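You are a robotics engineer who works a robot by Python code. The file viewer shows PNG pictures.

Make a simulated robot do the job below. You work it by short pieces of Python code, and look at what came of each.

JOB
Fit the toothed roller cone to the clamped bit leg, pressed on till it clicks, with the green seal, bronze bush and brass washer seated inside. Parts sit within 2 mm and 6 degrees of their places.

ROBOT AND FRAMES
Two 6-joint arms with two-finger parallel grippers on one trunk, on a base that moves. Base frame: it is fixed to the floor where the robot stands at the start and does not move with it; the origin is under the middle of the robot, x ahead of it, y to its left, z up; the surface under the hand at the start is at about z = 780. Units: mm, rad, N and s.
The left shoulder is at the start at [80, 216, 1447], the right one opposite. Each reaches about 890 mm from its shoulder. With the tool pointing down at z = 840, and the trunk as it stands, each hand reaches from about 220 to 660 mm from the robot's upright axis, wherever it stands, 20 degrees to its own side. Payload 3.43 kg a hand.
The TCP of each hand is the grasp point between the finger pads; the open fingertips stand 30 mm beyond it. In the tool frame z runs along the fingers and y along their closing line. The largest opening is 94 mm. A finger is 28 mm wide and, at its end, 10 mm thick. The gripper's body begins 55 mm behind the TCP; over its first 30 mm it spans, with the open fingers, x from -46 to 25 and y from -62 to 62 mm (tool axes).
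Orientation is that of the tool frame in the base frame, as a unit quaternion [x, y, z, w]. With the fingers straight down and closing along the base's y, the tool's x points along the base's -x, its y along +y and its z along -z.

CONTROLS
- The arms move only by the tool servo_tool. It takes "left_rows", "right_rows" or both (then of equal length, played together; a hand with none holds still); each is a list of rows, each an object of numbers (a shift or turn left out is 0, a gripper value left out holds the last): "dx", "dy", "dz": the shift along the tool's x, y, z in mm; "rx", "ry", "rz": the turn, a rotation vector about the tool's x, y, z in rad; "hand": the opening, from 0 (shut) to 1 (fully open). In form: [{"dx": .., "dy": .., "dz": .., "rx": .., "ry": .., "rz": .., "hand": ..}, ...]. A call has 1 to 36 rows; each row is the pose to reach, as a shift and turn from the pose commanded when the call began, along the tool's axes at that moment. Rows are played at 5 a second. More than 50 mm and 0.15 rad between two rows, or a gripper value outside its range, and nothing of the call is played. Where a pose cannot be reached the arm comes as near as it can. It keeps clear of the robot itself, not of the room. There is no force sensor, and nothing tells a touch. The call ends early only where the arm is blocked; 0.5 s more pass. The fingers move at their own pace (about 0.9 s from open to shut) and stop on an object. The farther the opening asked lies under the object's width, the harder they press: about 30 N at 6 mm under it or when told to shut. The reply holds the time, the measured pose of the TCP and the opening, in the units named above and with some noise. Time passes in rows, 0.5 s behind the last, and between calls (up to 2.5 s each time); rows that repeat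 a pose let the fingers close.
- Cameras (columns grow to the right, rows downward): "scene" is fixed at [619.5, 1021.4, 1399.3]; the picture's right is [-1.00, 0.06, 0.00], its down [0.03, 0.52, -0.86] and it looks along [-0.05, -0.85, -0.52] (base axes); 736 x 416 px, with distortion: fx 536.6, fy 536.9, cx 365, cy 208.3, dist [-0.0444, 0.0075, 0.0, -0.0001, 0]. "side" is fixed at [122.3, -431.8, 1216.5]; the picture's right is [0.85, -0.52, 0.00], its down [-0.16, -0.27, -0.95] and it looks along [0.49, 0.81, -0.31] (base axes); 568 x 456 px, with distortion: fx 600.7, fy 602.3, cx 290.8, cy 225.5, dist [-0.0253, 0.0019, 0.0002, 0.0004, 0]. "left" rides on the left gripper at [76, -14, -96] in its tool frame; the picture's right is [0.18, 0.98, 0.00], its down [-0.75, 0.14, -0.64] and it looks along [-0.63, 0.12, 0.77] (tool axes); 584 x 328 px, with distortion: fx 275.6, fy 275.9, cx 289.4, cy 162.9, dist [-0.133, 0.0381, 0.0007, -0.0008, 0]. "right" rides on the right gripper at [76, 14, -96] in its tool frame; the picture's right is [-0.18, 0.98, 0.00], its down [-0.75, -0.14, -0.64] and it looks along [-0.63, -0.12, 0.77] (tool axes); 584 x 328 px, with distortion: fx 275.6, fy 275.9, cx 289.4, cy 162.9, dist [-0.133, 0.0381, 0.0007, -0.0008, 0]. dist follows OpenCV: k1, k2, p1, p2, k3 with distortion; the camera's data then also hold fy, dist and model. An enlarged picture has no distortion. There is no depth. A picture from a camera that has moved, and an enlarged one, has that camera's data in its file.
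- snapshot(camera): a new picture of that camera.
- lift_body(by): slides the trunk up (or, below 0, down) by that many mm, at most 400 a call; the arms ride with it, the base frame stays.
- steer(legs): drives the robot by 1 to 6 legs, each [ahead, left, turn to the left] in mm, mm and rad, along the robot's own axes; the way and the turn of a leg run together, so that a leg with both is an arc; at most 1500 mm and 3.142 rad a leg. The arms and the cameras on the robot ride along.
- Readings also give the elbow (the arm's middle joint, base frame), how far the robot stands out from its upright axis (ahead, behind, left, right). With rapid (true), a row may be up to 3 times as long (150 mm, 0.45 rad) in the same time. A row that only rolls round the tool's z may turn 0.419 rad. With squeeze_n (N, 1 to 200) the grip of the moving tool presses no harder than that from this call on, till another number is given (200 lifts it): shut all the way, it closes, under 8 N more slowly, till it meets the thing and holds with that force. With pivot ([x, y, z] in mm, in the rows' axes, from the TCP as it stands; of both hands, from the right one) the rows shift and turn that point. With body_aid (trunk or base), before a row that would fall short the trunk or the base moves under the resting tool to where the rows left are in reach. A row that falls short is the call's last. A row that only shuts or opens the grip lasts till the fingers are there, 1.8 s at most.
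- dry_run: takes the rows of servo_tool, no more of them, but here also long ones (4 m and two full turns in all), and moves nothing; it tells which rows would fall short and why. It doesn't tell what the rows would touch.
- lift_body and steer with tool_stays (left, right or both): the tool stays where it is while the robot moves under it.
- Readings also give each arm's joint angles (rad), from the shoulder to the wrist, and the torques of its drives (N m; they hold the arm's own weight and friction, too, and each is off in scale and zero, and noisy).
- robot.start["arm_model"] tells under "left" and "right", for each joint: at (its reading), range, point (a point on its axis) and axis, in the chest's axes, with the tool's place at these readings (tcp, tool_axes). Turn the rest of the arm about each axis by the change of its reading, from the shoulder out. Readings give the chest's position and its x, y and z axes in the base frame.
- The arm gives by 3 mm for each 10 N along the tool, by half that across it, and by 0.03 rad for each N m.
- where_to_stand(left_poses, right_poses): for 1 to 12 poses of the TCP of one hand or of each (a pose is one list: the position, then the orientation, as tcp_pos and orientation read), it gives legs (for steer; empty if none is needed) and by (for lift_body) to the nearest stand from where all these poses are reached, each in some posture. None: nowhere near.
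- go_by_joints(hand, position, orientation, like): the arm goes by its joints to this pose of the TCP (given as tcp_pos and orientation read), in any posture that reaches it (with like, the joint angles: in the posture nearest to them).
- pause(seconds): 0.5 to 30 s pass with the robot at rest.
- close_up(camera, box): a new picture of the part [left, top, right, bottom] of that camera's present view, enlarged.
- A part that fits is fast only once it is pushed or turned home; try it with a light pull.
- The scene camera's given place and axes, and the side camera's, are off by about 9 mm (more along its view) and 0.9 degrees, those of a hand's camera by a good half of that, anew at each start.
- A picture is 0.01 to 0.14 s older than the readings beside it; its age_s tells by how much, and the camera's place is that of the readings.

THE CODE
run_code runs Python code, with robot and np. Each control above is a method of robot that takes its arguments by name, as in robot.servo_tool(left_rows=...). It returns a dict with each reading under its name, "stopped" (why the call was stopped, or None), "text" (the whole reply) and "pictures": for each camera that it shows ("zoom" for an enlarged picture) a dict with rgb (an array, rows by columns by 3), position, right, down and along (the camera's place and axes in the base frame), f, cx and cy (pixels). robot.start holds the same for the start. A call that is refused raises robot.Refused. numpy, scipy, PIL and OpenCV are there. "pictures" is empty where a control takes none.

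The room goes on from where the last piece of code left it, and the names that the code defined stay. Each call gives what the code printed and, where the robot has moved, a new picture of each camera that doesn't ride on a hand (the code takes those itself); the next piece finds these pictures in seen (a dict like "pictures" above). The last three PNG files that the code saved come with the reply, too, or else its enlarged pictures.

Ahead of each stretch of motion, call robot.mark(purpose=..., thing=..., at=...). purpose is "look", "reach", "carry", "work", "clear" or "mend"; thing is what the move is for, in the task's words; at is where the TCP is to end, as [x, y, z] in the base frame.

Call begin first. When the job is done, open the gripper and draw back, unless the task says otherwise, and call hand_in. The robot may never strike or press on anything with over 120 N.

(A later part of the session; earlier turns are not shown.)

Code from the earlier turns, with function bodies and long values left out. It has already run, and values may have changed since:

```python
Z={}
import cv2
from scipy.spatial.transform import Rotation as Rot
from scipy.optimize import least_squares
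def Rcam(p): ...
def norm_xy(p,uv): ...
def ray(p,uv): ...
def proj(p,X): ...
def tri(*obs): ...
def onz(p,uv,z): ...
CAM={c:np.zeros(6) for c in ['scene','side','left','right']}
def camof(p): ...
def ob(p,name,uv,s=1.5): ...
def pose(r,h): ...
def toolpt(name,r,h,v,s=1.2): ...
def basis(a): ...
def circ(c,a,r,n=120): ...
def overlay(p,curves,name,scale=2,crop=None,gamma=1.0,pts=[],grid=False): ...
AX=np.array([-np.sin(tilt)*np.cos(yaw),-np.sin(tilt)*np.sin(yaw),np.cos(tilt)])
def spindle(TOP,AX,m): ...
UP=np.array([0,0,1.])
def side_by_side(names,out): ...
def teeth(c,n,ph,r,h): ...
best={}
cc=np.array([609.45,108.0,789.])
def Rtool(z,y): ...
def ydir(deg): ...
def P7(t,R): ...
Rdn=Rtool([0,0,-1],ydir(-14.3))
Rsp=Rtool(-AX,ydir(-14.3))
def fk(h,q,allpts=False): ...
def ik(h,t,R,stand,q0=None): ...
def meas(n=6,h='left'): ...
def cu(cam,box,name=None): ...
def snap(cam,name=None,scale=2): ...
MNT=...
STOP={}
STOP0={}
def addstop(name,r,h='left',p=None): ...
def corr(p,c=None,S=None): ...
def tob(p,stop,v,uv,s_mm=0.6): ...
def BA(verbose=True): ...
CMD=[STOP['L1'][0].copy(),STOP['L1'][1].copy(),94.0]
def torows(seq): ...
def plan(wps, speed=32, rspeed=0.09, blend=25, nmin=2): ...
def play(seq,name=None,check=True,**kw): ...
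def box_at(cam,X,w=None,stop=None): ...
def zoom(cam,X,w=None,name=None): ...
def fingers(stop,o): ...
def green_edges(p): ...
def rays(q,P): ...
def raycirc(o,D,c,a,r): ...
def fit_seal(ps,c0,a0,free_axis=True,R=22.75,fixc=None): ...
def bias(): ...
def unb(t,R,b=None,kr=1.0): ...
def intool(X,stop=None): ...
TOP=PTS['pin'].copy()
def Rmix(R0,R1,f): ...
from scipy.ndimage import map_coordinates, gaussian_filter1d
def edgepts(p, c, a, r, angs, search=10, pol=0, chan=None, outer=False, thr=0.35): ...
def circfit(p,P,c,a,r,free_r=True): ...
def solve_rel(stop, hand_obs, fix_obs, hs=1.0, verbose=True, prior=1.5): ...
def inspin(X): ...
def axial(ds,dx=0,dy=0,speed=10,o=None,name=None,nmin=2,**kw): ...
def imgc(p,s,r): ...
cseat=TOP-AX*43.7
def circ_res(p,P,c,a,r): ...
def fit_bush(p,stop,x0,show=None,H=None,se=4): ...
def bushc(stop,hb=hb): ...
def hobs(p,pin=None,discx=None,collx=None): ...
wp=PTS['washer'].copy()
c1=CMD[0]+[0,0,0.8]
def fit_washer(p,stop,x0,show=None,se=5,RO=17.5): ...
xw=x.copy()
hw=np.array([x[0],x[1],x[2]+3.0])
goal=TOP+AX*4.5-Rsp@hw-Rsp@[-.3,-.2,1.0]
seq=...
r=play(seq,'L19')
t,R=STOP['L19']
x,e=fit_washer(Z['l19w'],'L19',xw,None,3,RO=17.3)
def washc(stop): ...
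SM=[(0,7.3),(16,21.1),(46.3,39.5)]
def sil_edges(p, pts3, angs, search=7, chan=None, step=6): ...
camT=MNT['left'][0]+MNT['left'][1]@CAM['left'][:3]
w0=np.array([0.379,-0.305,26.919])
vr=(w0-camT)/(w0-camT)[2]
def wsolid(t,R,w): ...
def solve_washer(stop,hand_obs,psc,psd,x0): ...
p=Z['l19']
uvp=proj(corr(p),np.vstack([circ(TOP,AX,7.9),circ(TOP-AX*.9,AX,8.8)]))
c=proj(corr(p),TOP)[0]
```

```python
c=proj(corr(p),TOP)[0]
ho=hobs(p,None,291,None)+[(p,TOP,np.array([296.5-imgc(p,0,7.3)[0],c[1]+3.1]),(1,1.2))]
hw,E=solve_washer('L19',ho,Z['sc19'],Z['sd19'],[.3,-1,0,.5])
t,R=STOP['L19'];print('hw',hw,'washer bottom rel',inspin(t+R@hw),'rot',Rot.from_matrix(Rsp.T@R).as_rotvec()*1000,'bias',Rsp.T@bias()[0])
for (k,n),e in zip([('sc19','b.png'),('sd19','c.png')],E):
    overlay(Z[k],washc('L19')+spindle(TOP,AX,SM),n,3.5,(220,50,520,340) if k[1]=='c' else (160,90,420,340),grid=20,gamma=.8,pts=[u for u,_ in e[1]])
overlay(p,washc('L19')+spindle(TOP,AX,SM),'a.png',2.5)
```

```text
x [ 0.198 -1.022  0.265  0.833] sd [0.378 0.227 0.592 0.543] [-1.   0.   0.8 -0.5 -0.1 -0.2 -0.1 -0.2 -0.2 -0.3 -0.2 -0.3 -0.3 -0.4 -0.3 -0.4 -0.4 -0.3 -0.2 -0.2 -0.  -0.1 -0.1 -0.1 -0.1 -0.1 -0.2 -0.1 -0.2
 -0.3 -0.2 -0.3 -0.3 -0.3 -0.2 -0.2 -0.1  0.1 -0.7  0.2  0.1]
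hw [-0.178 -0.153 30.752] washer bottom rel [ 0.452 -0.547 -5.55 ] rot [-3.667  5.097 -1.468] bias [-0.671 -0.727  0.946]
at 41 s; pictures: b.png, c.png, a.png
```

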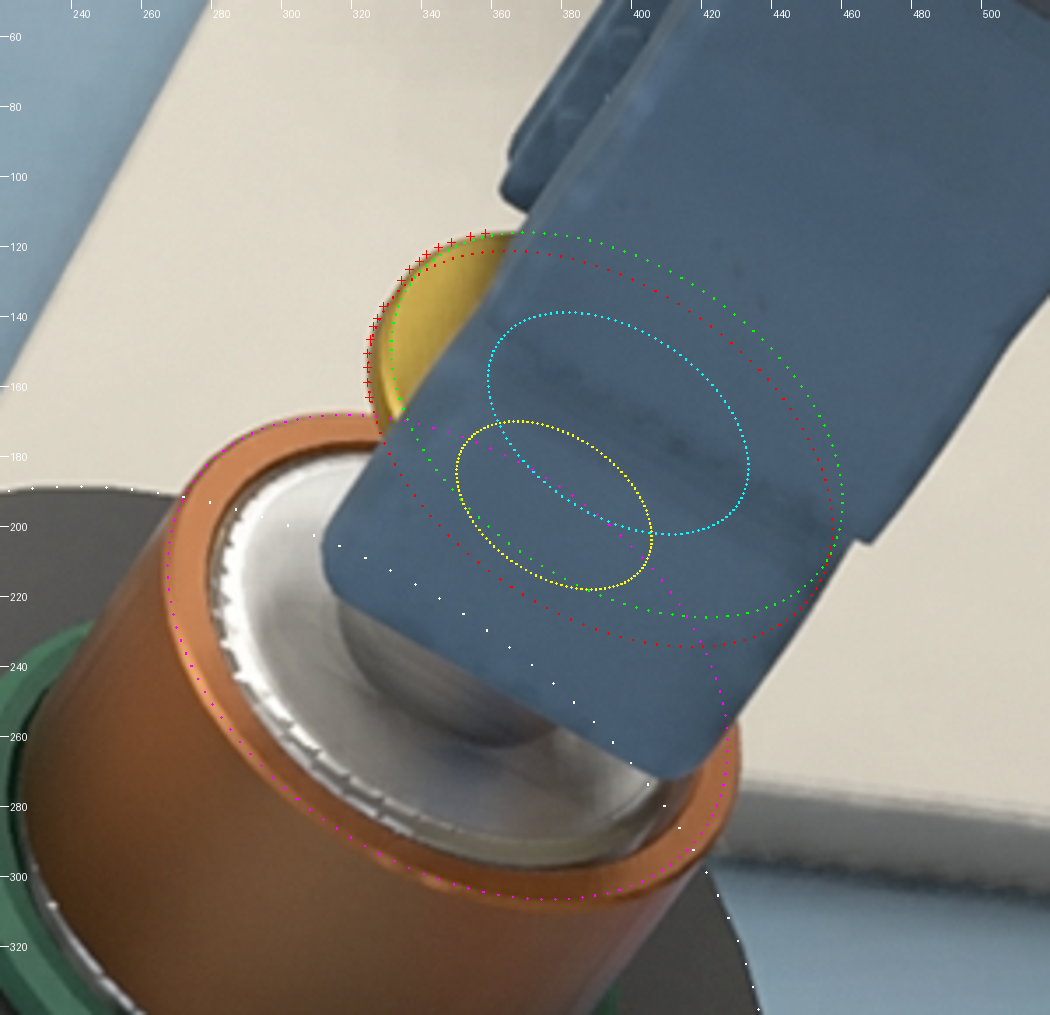

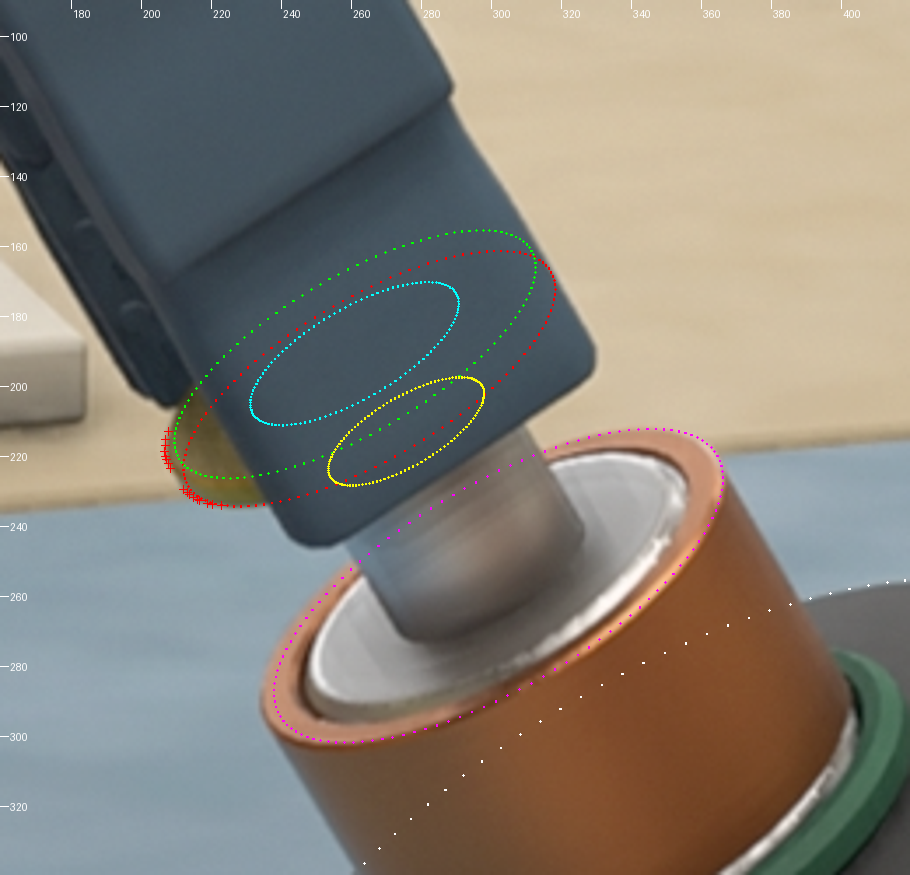

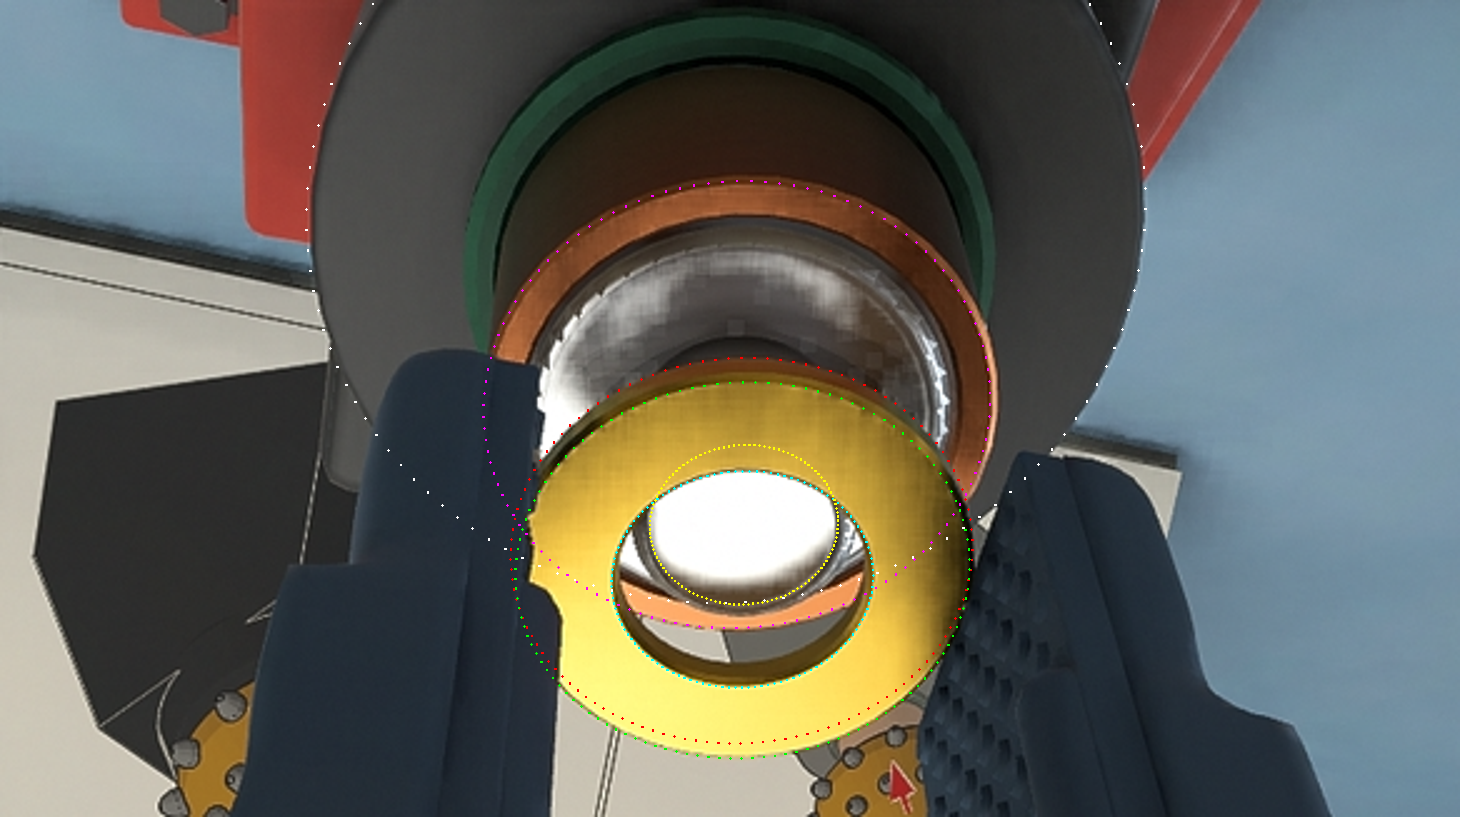

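```python
seq=plan([(CMD[0]+Rsp@[-.35,.4,3],CMD[1],None),(CMD[0]+Rsp@[-.35,.4,9.5],CMD[1],None)],speed=3.0,blend=1)
r=play(seq,'L20')
t,R=STOP['L20'];print('bottom by reading',inspin(t+R@hw))
Z['l20']=zoom('left',TOP-AX*3,150);Z['sd20']=zoom('side',TOP-AX*5)
x,e=fit_washer(Z['l20'],'L20',[*(hw-[0,0,3]),0,0,9.65,3],None,4,RO=17.3);print(x,e)
overlay(Z['l20'],washc('L20'),'a.png',2.2);overlay(Z['sd20'],washc('L20'),'b.png',3,(160,90,420,340))
```

```text
L20 clock 42.7 stopped None tcp [631.11 414.05 957.06] err(tool) [-0.99  1.88  0.62] rot mrad [-4.1  5.  -1.2] open 34.1 tq [-0.04, 9.52, -0.2, 8.14, 0.26, 0.45, 0.08] chest [54.5, 111.8, 1446.9]
bottom by reading [-0.216  2.474  3.62 ]
[ 0.539 -0.363 26.616  0.015  0.004  9.556  2.829] 0.03613606430704053
at 43 s; pictures: scene, side, a.png, b.png
```

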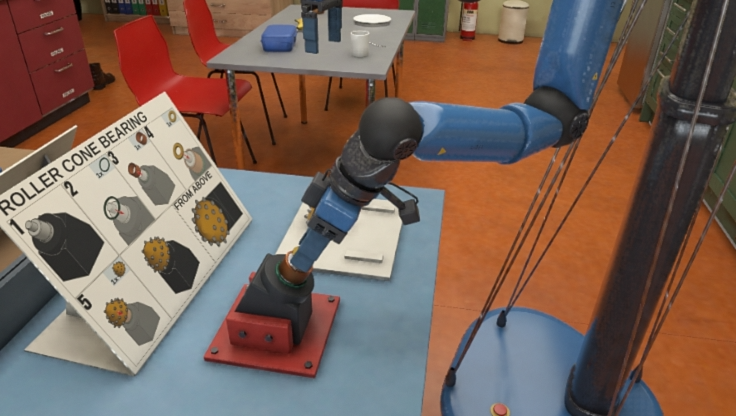

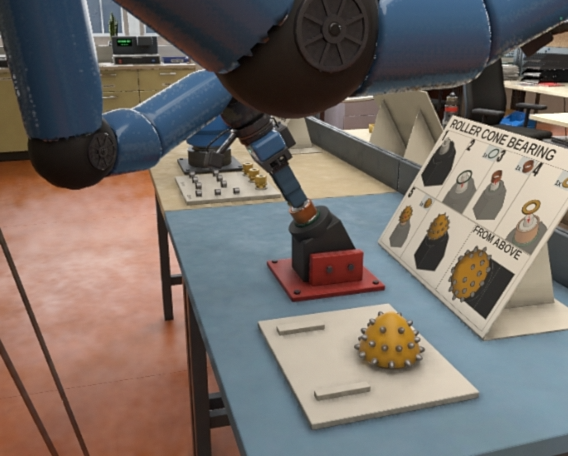

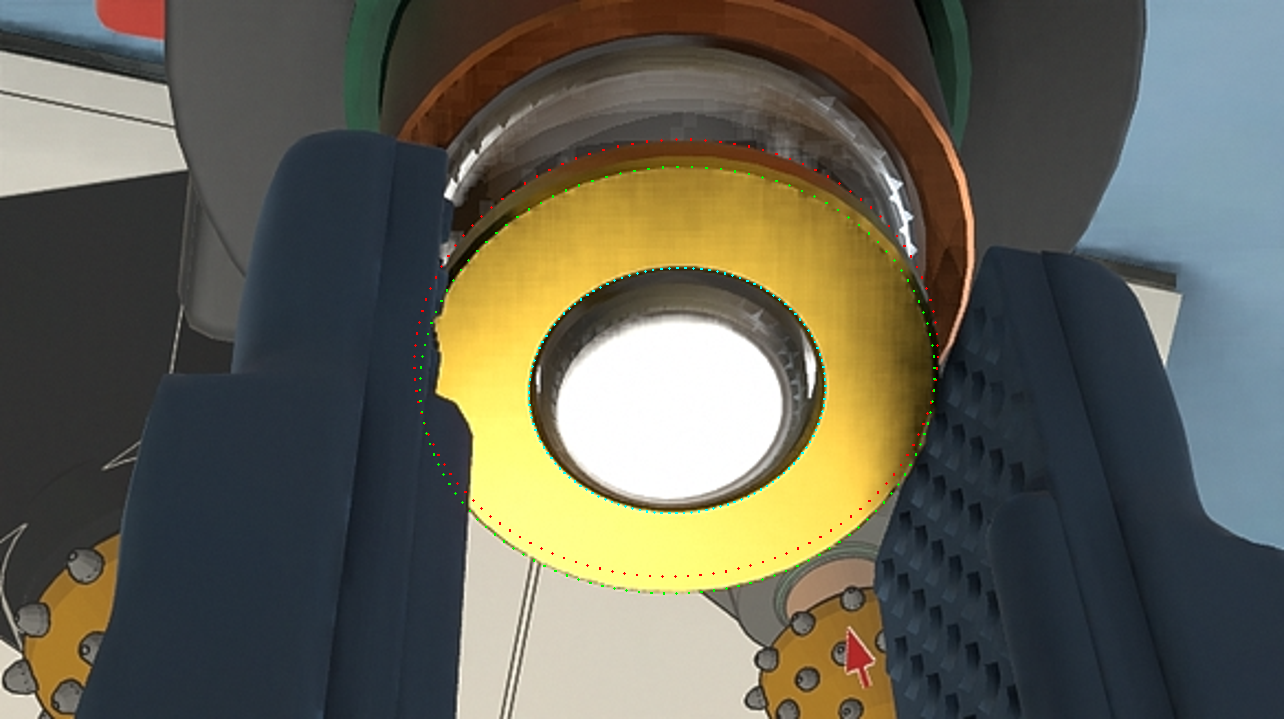

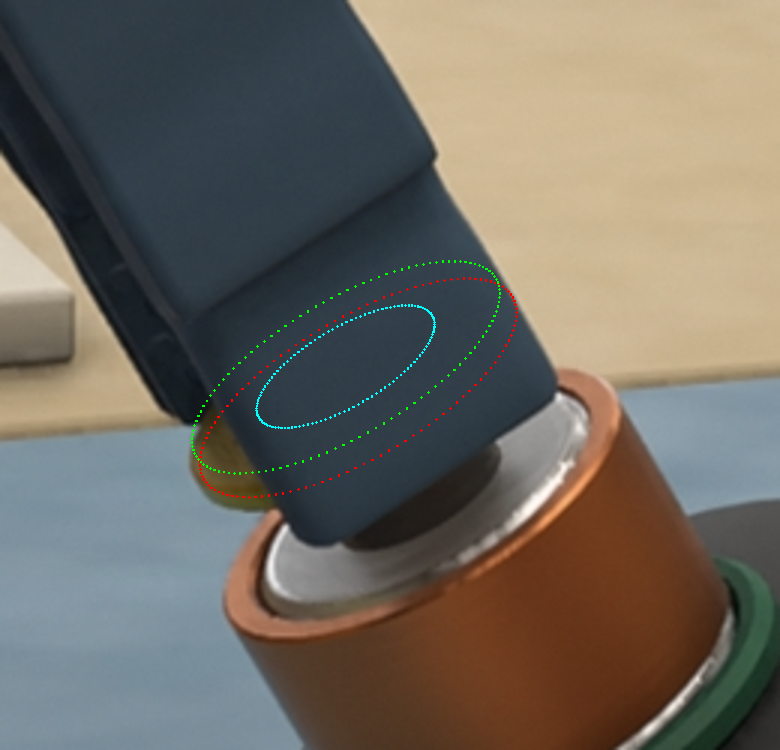

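```python
robot.mark(purpose='work',thing='brass washer',at=(TOP-AX*15-Rsp@hw).tolist())
r=axial(13.0,0,-.4,speed=4,name='L21')
t,R=STOP['L21'];print('bottom by reading',inspin(t+R@hw))
Z['l21']=zoom('left',TOP-AX*10,170);Z['sd21']=zoom('side',TOP-AX*5)
seat=[circ(TOP-AX*12,AX,16.8),circ(TOP-AX*14.5,AX,17.3)]
overlay(Z['l21'],washc('L21'),'a.png',2.2);overlay(Z['sd21'],seat,'b.png',3,(160,90,420,340))
```

```text
L21 clock 43.8 stopped None tcp [635.71 412.   946.82] err(tool) [-0.17  1.44 -1.04] rot mrad [-3.1  4.6 -1.4] open 34.1 tq [1.0, 8.99, -0.34, 7.16, 0.11, 0.38, -0.02] chest [54.0, 111.8, 1447.0]
bottom by reading [ 0.592  1.597 14.966]
at 44 s; pictures: scene, side, a.png, b.png
```

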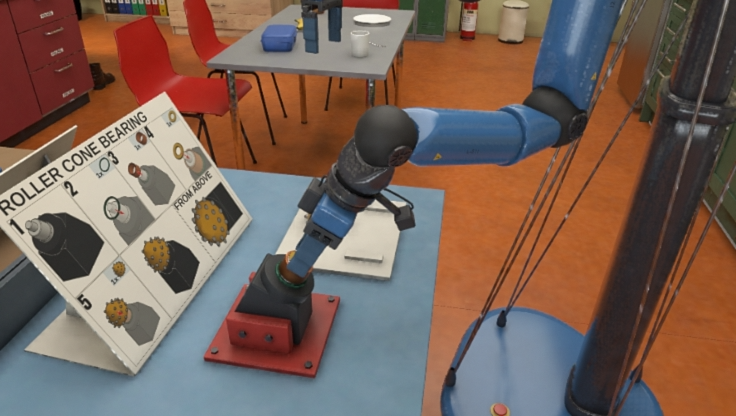

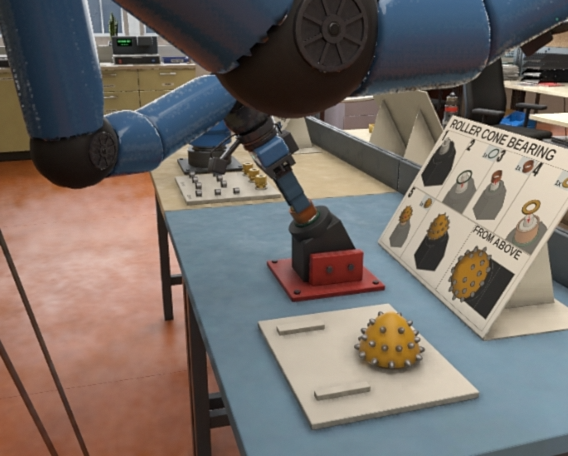

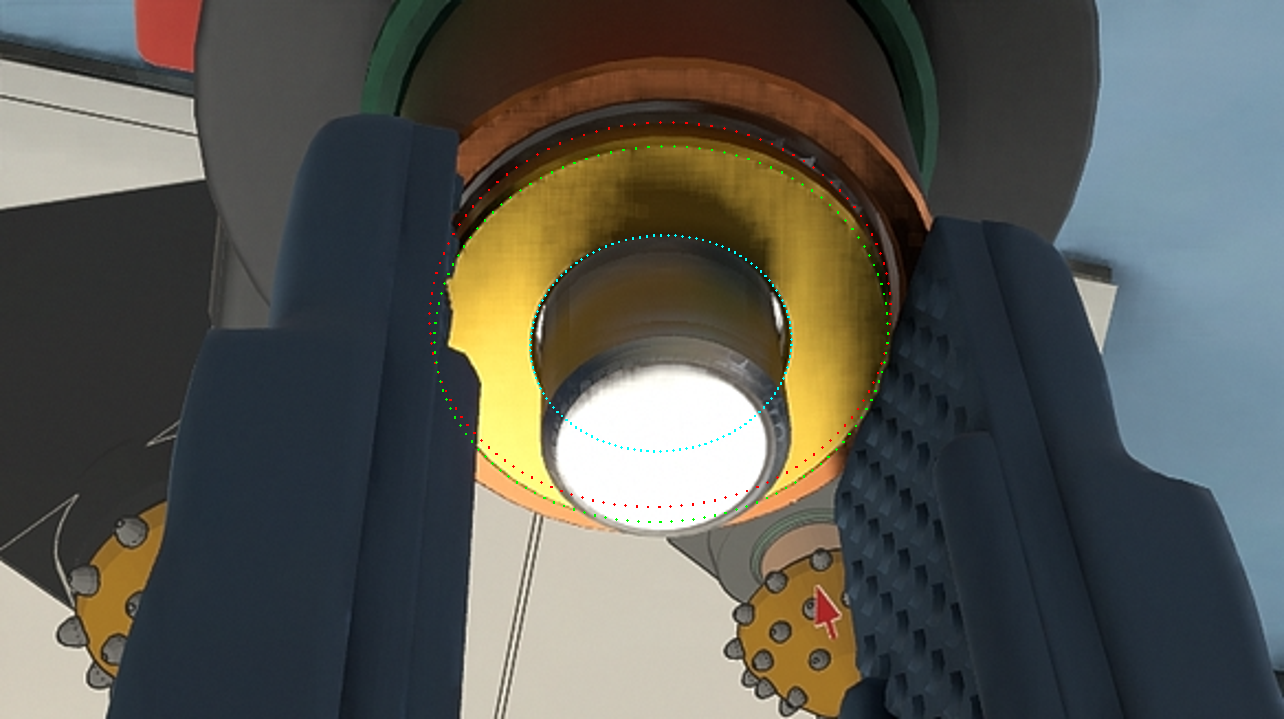

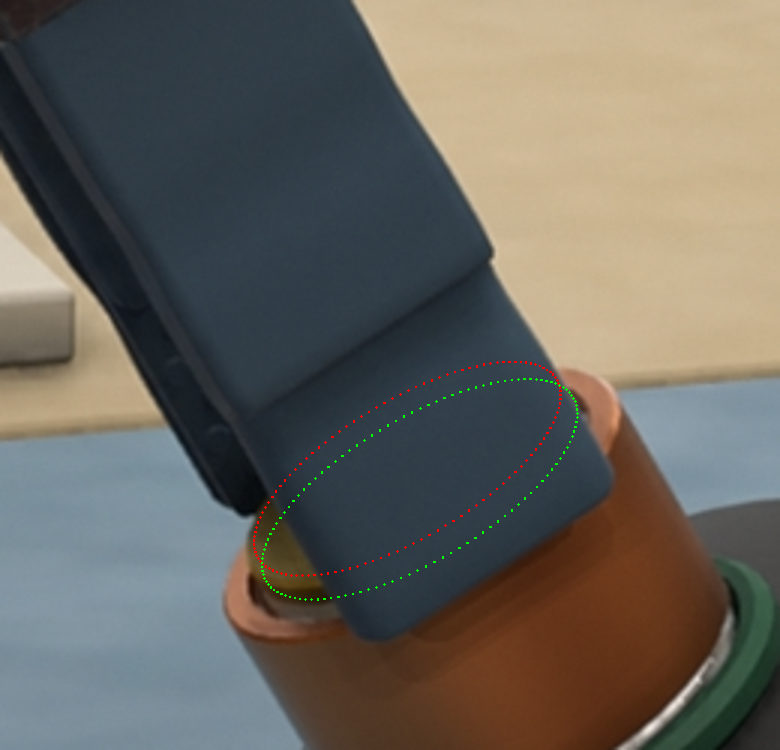

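```python
robot.mark(purpose='clear',thing='brass washer',at=(CMD[0]+AX*20).tolist())
c0=CMD[0].copy();Rr=CMD[1].copy()
r=play([(c0+AX*1.3,Rr,48),(c0+AX*1.8,Rr,48)],'L22',check=False)
Rc=Rtool([0,0,-1],ydir(-6.0))
goal=np.array([cc[0],cc[1],840.3])
robot.mark(purpose='reach',thing='roller cone',at=goal.tolist())
tg,Rg=unb(goal,Rc,b=(np.array([0.3,0.3,-0.7]),Rc@np.array([-0.001,0.0,-0.002])))
seq=plan([(CMD[0]+AX*45,CMD[1],56),([605,290,965],Rmix(Rsp,Rc,.6),80),(tg+[0,0,85],Rg,94),(tg,Rg,94)],speed=29,blend=25)
print(len(seq));print(np.array([inspin(q[0]+q[1]@[0,0,30]) for q in seq[:8]]).round(1));print(np.array([q[0]-goal for q in seq[-8:]]).round(1))
r=play(seq,'L23')
print('cone base in tool',intool(cc))
def conec(c,Rw=np.eye(3)):
    cs=[(teeth(cc,best[k][1],*best[k][2][2:])-cc)@Rw.T+c for k in range(3)]
    return cs
Z['l23']=zoom('left',cc+[0,0,30],330);Z['sc23']=zoom('scene',cc+[0,0,35]);Z['sd23']=zoom('side',cc+[0,0,35],110)
for k,n in [('l23','a.png'),('sc23','b.png'),('sd23','c.png')]:
    overlay(Z[k],fingers('L23',r['left_opening']),n,2.5 if k[0]=='l' else 2,grid=20,gamma=.8,pts=proj(corr(Z[k]),np.vstack(conec(cc))))
```

```text
L22 clock 44.6 stopped None tcp [635.82 412.16 947.28] err(tool) [-0.45  1.61  0.39] rot mrad [-1.8  4.2 -1.9] open 47.8 tq [0.1, 9.12, -0.24, 8.37, 0.32, 0.41, 0.07] chest [54.5, 111.9, 1446.9]
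21
[[   0.8    0.2   10.3]
 [   0.8    0.2    1.1]
 [   0.8   -0.1  -13.9]
 [   0.8   -7.4  -26. ]
 [   0.8  -29.9  -24.3]
 [   0.7  -57.2  -17.9]
 [   0.6  -84.5  -11.6]
 [   0.4 -111.9   -5.3]]
[[-1.  28.4 91.8]
 [-0.5  6.4 81.4]
 [-0.3 -0.3 60.5]
 [-0.3 -0.3 38.9]
 [-0.3 -0.3 22.2]
 [-0.3 -0.3 10.2]
 [-0.3 -0.3  3.1]
 [-0.3 -0.3  0.7]]
L23 clock 49.1 stopped None tcp [610.69 107.61 842.22] err(tool) [-1.54  0.08 -1.22] rot mrad [-2.  -2.9  0.5] open 93.8 tq [0.61, 11.1, -0.24, 8.09, 0.03, 0.03, 0.01] chest [54.4, 111.8, 1446.9]
cone base in tool [ 1.427  0.199 53.214]
at 49 s; pictures: scene, side, a.png, b.png, c.png
```

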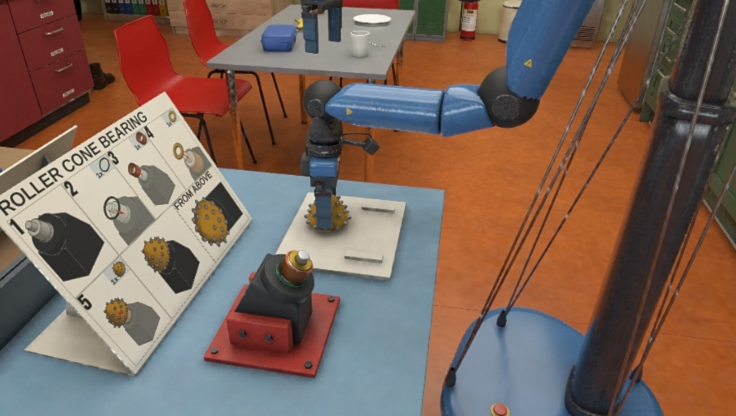

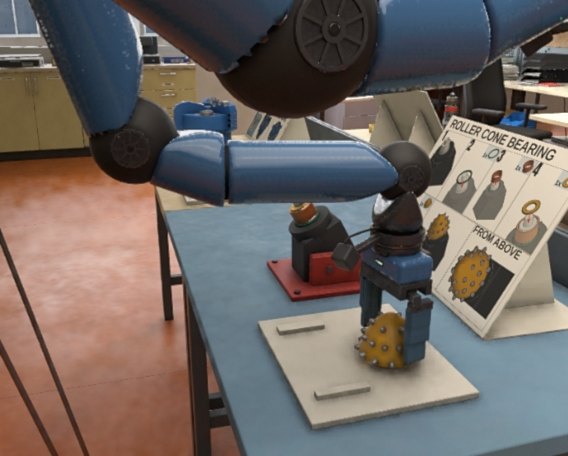

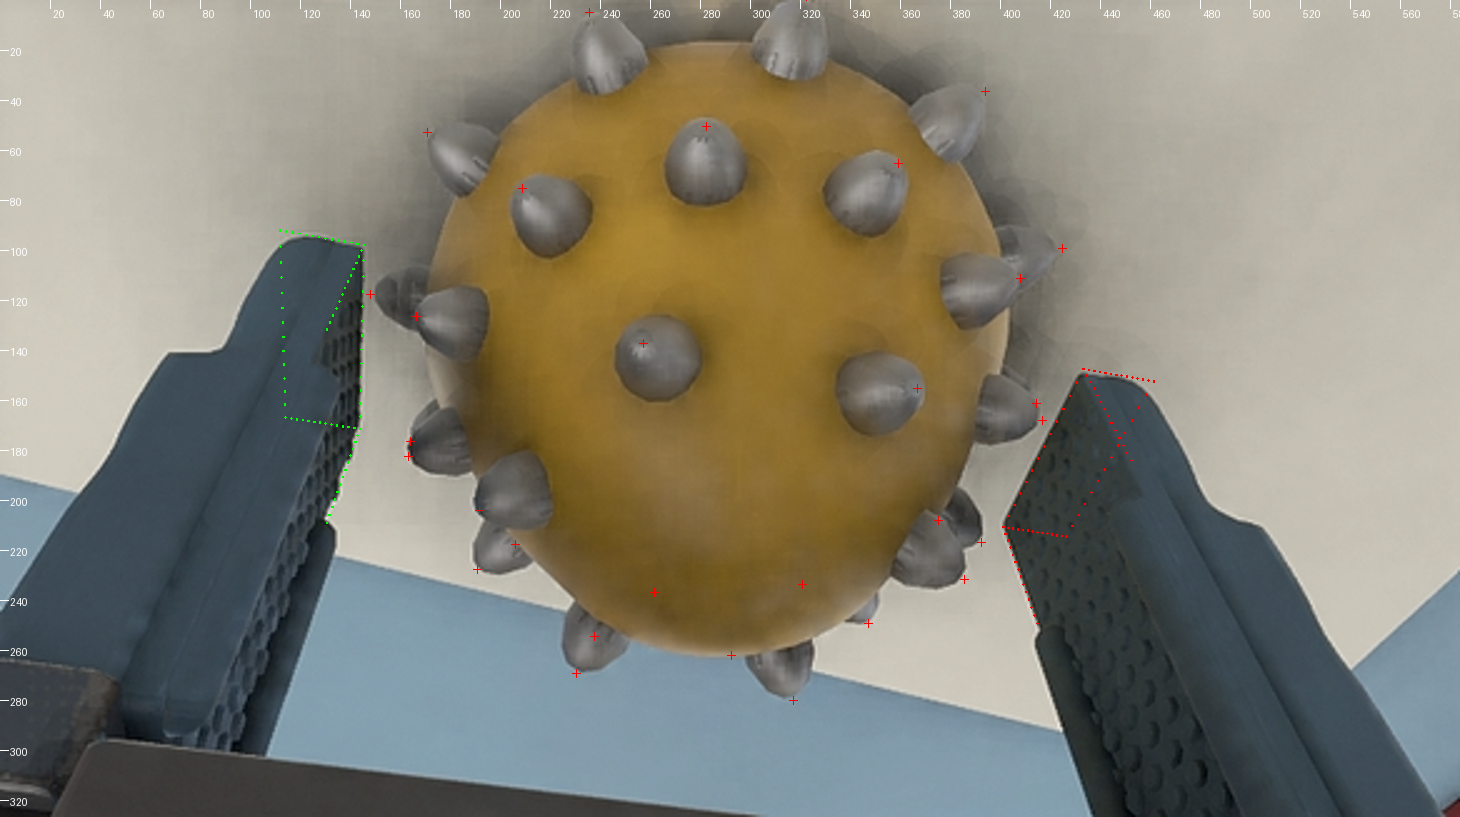

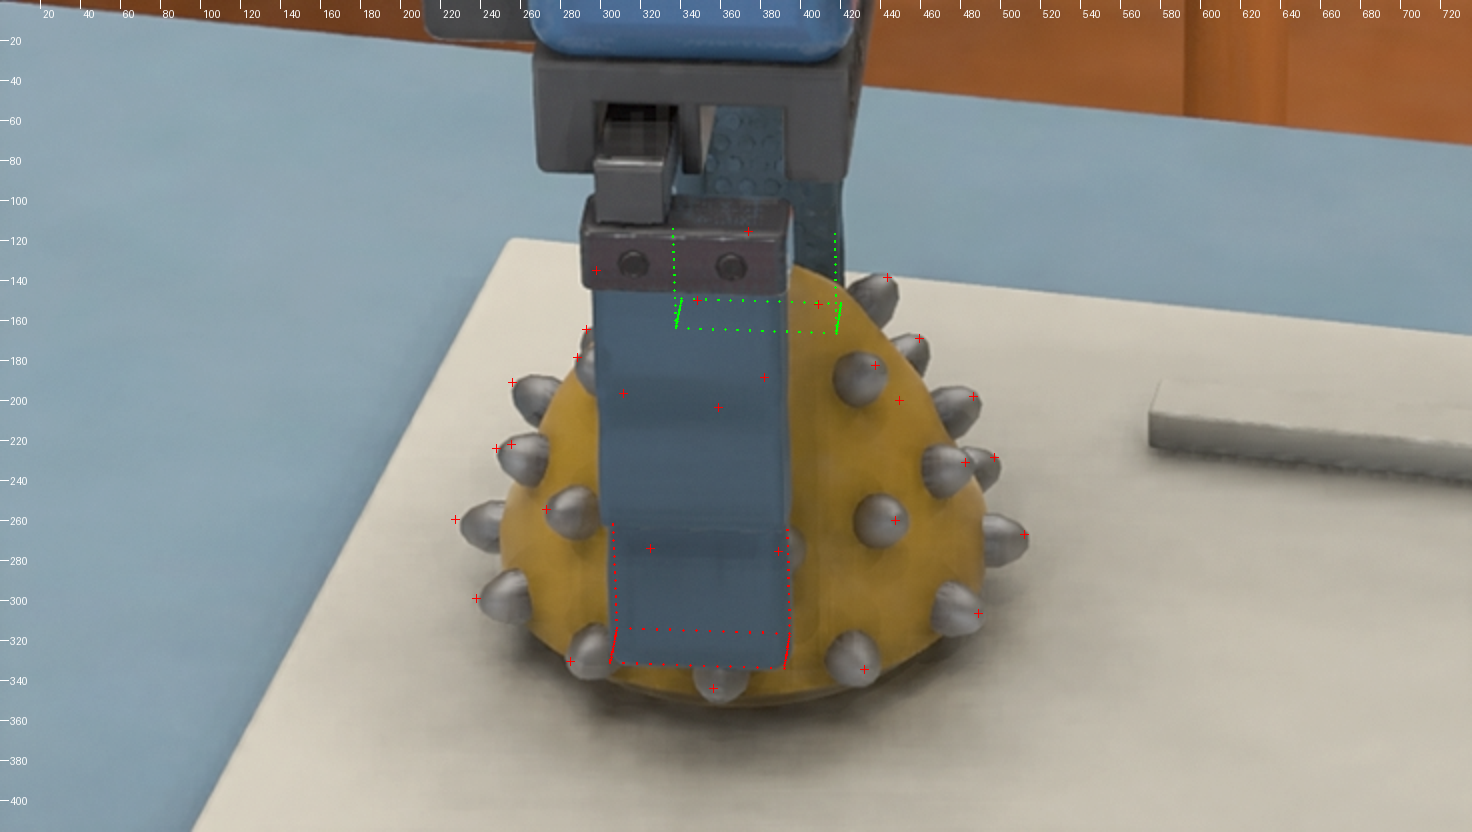

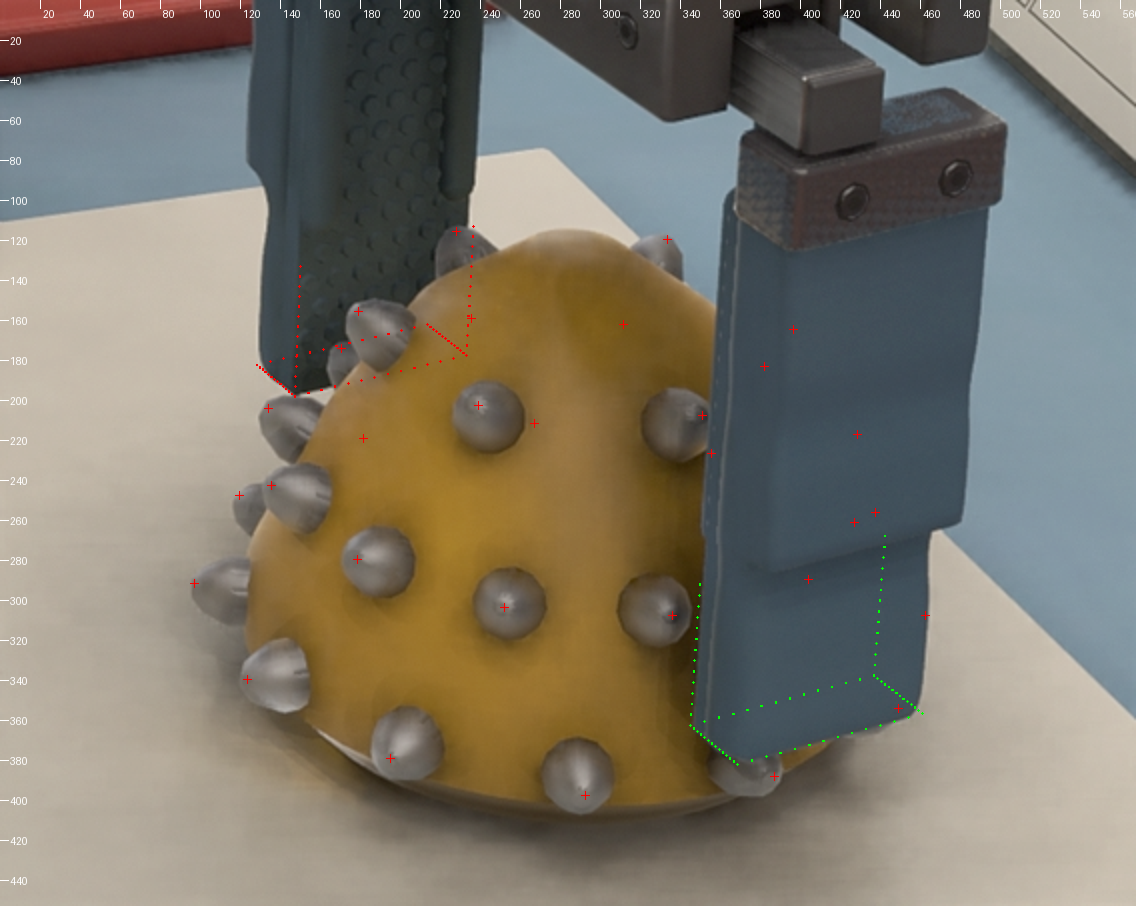

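```python
Z['sc_s2']=zoom('scene',TOP-AX*25);Z['sd_s2']=zoom('side',TOP-AX*25)
seat=[circ(TOP-AX*12,AX,16.8),circ(TOP-AX*16,AX,21.1),circ(TOP-AX*43.3,AX,24.9)]
overlay(Z['sc_s2'],seat,'a.png',3,(160,80,520,416),gamma=.8);overlay(Z['sd_s2'],seat,'b.png',3,(160,100,480,416),gamma=.8)
c2,a2,tr,e=fit_seal([Z['sc_s2'],Z['sd_s2']],cseat,AX,True,R=22.55);print('seal',inspin(c2),Rsp.T@a2,tr,e)
```

```text
seal [ 0.516  0.054 43.323] [-0.007  0.011 -1.   ] [2.694 2.581] 0.15176486422767077
at 49 s; pictures: a.png, b.png
```

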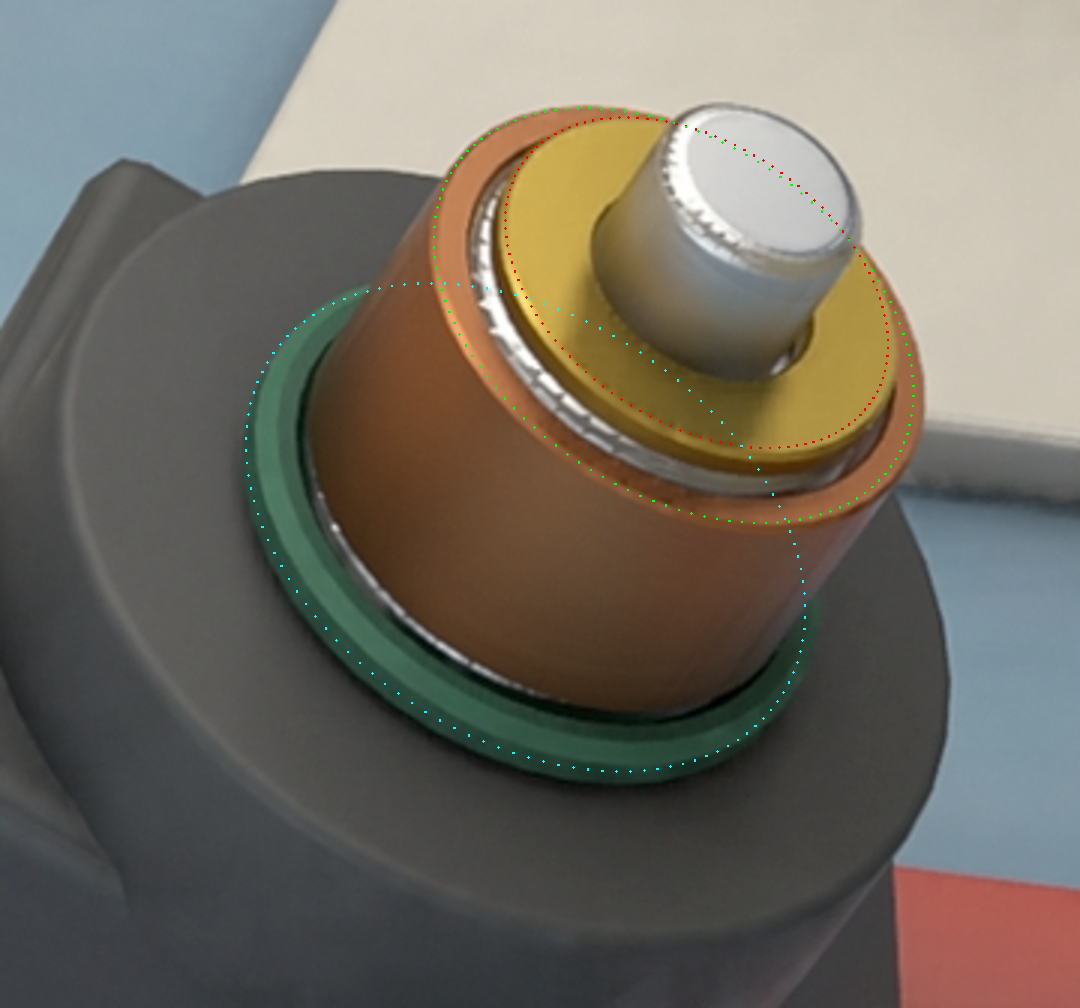

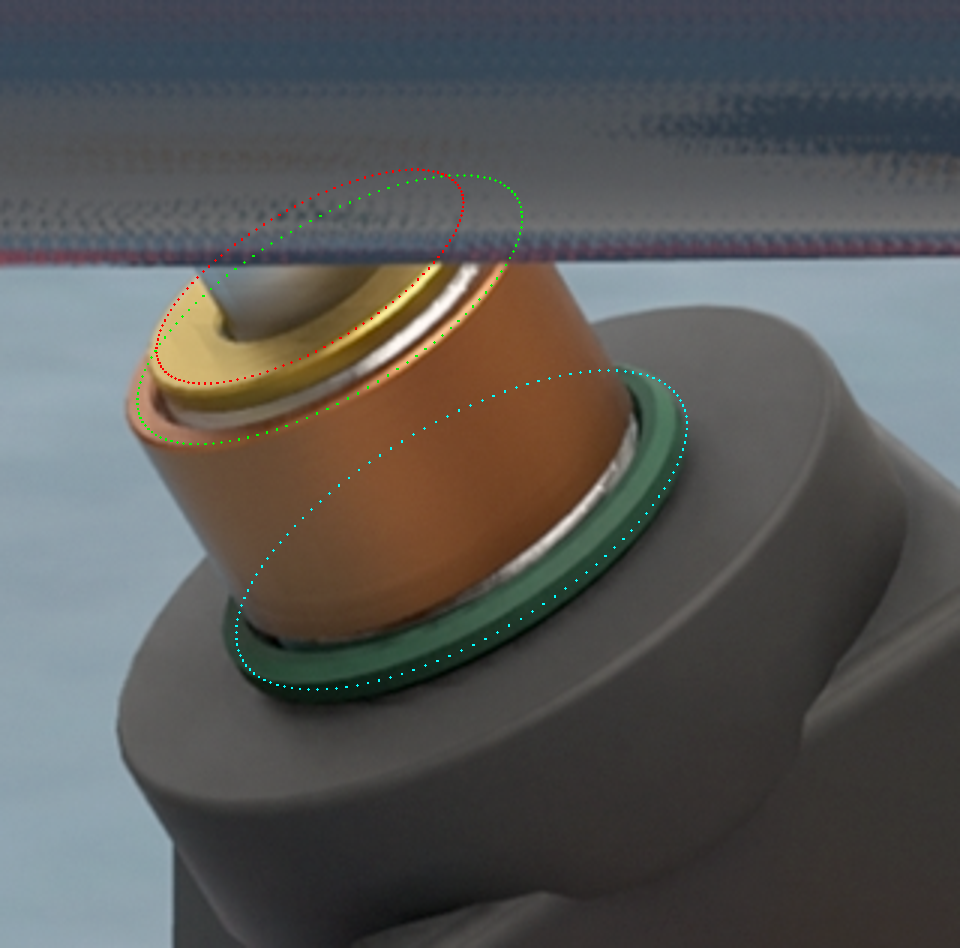

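```python
yl=lambda a:(a[...,0]+a[...,1]-2*a[...,2])/(a.sum(-1)+30)*300
from skimage import measure as _m
```

```text
Traceback (most recent call last):
  File "code55", line 3, in <module>
    from skimage import measure as _m
ModuleNotFoundError: No module named 'skimage'
at 49 s; pictures: none, as the robot has not moved
```

```python
def yellow_edges(p,thr=None,keep=500):
    a=cv2.GaussianBlur(p['rgb'].astype(np.float32),(0,0),0.7)
    a=cv2.resize(a,None,fx=2,fy=2,interpolation=cv2.INTER_CUBIC)
    y=(np.minimum(a[...,0],a[...,1]*1.45)-a[...,2]*1.25)/(a.sum(2)+25)
    m=((y>(thr or .17))&(a[...,1]>0.55*a[...,0])).astype(np.uint8)
    m=cv2.morphologyEx(m,cv2.MORPH_OPEN,np.ones((5,5)))
    cs,_=cv2.findContours(m,cv2.RETR_EXTERNAL,cv2.CHAIN_APPROX_NONE)
    P=np.vstack([c[:,0] for c in cs if cv2.contourArea(c)>1500]).astype(float);H,W=m.shape
    P=P[(P[:,0]>2)&(P[:,1]>2)&(P[:,0]<W-3)&(P[:,1]<H-3)]
    return (P[::max(1,len(P)//keep)]+.5)/2-.5
HH=np.array([0,5,9,13,20,28,36,44,51,57,62,65.5,67.])
RR0=np.array([35,39.5,41,41,38.6,35.7,32,28,24,19.3,12.3,6,0.])
def cone_dist(o,D,c,a,RR,HH=HH):
    # signed least radial gap between each ray and the body of revolution
    o2=o-c;h=np.linspace(0,HH[-1],136);rr=np.interp(h,HH,RR)
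    tc=-(D@(o2-a*30));T=tc[:,None]+np.linspace(-50,50,161)[None,:]
    oh=o2@a;dh=D@a;hh=oh+T*dh[:,None]
    r2=(o2@o2)+2*T*(D@o2)[:,None]+T**2-hh**2;r=np.sqrt(np.maximum(r2,0))
    sl=np.gradient(rr,h);k=1/np.sqrt(1+np.interp(hh,h,sl)**2)
    d=(r-np.interp(hh,h,rr))*k
    d=np.maximum(d,np.maximum(-hh,hh-HH[-1]))
    return d.min(1)
keys=['sc_cone','sd_cone','l23','sd23','sc23']
ED={k:yellow_edges(Z[k]) for k in keys}
data={k:rays(corr(Z[k]),ED[k]) for k in keys}
def f(x,sel):
    RR=RR0+np.r_[x[:12],0];r=[]
    for k in keys:
        off=np.r_[x[12:14],0]+(x[14:17] if k=='l23' else 0)
        r.append(cone_dist(data[k][0],data[k][1][sel[k]],cc+off,UP,RR,HH+np.r_[np.zeros(12),x[17]]))
    return np.r_[np.concatenate(r),x[:12]*.1,x[14:17]*1.0,np.diff(x[:12],2)*.2]
x=np.zeros(18);sel={k:np.ones(len(ED[k]),bool) for k in keys}
for lim in [1.5,.8,.5]:
    RR=RR0+np.r_[x[:12],0]
    for k in keys:
        d=cone_dist(*data[k],cc+np.r_[x[12:14],0]+(x[14:17] if k=='l23' else 0),UP,RR,HH+np.r_[np.zeros(12),x[17]]);sel[k]=np.abs(d)<lim
    s=least_squares(f,x,args=(sel,),loss='cauchy',f_scale=.2,diff_step=None);x=s.x
RRc=RR0+np.r_[x[:12],0];HHc=HH+np.r_[np.zeros(12),x[17]];ccf=cc+np.r_[x[12:14],0]
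print(RRc,HHc,ccf,x[14:17],np.median(np.abs(s.fun)),{k:int(sel[k].sum()) for k in keys})
print('in tool',intool(ccf+x[14:17]))
for k,n in [('sc_cone','a.png'),('sd_cone','b.png'),('l23','c.png')]:
    overlay(Z[k],[],n,2,pts=ED[k][sel[k]])
```

```text
[34.488 39.152 40.299 40.055 37.128 34.666 31.537 26.233 22.011 15.667  8.729  3.55   0.   ] [ 0.     5.     9.    13.    20.    28.    36.    44.    51.    57.    62.    65.5   66.274] [608.982 108.069 789.   ] [ 1.707 -0.415 -2.626] 0.13287658891941834 {'sc_cone': 130, 'sd_cone': 139, 'l23': 168, 'sd23': 114, 'sc23': 126}
in tool [ 0.166 -0.016 55.843]
at 49 s; pictures: a.png, b.png, c.png
```

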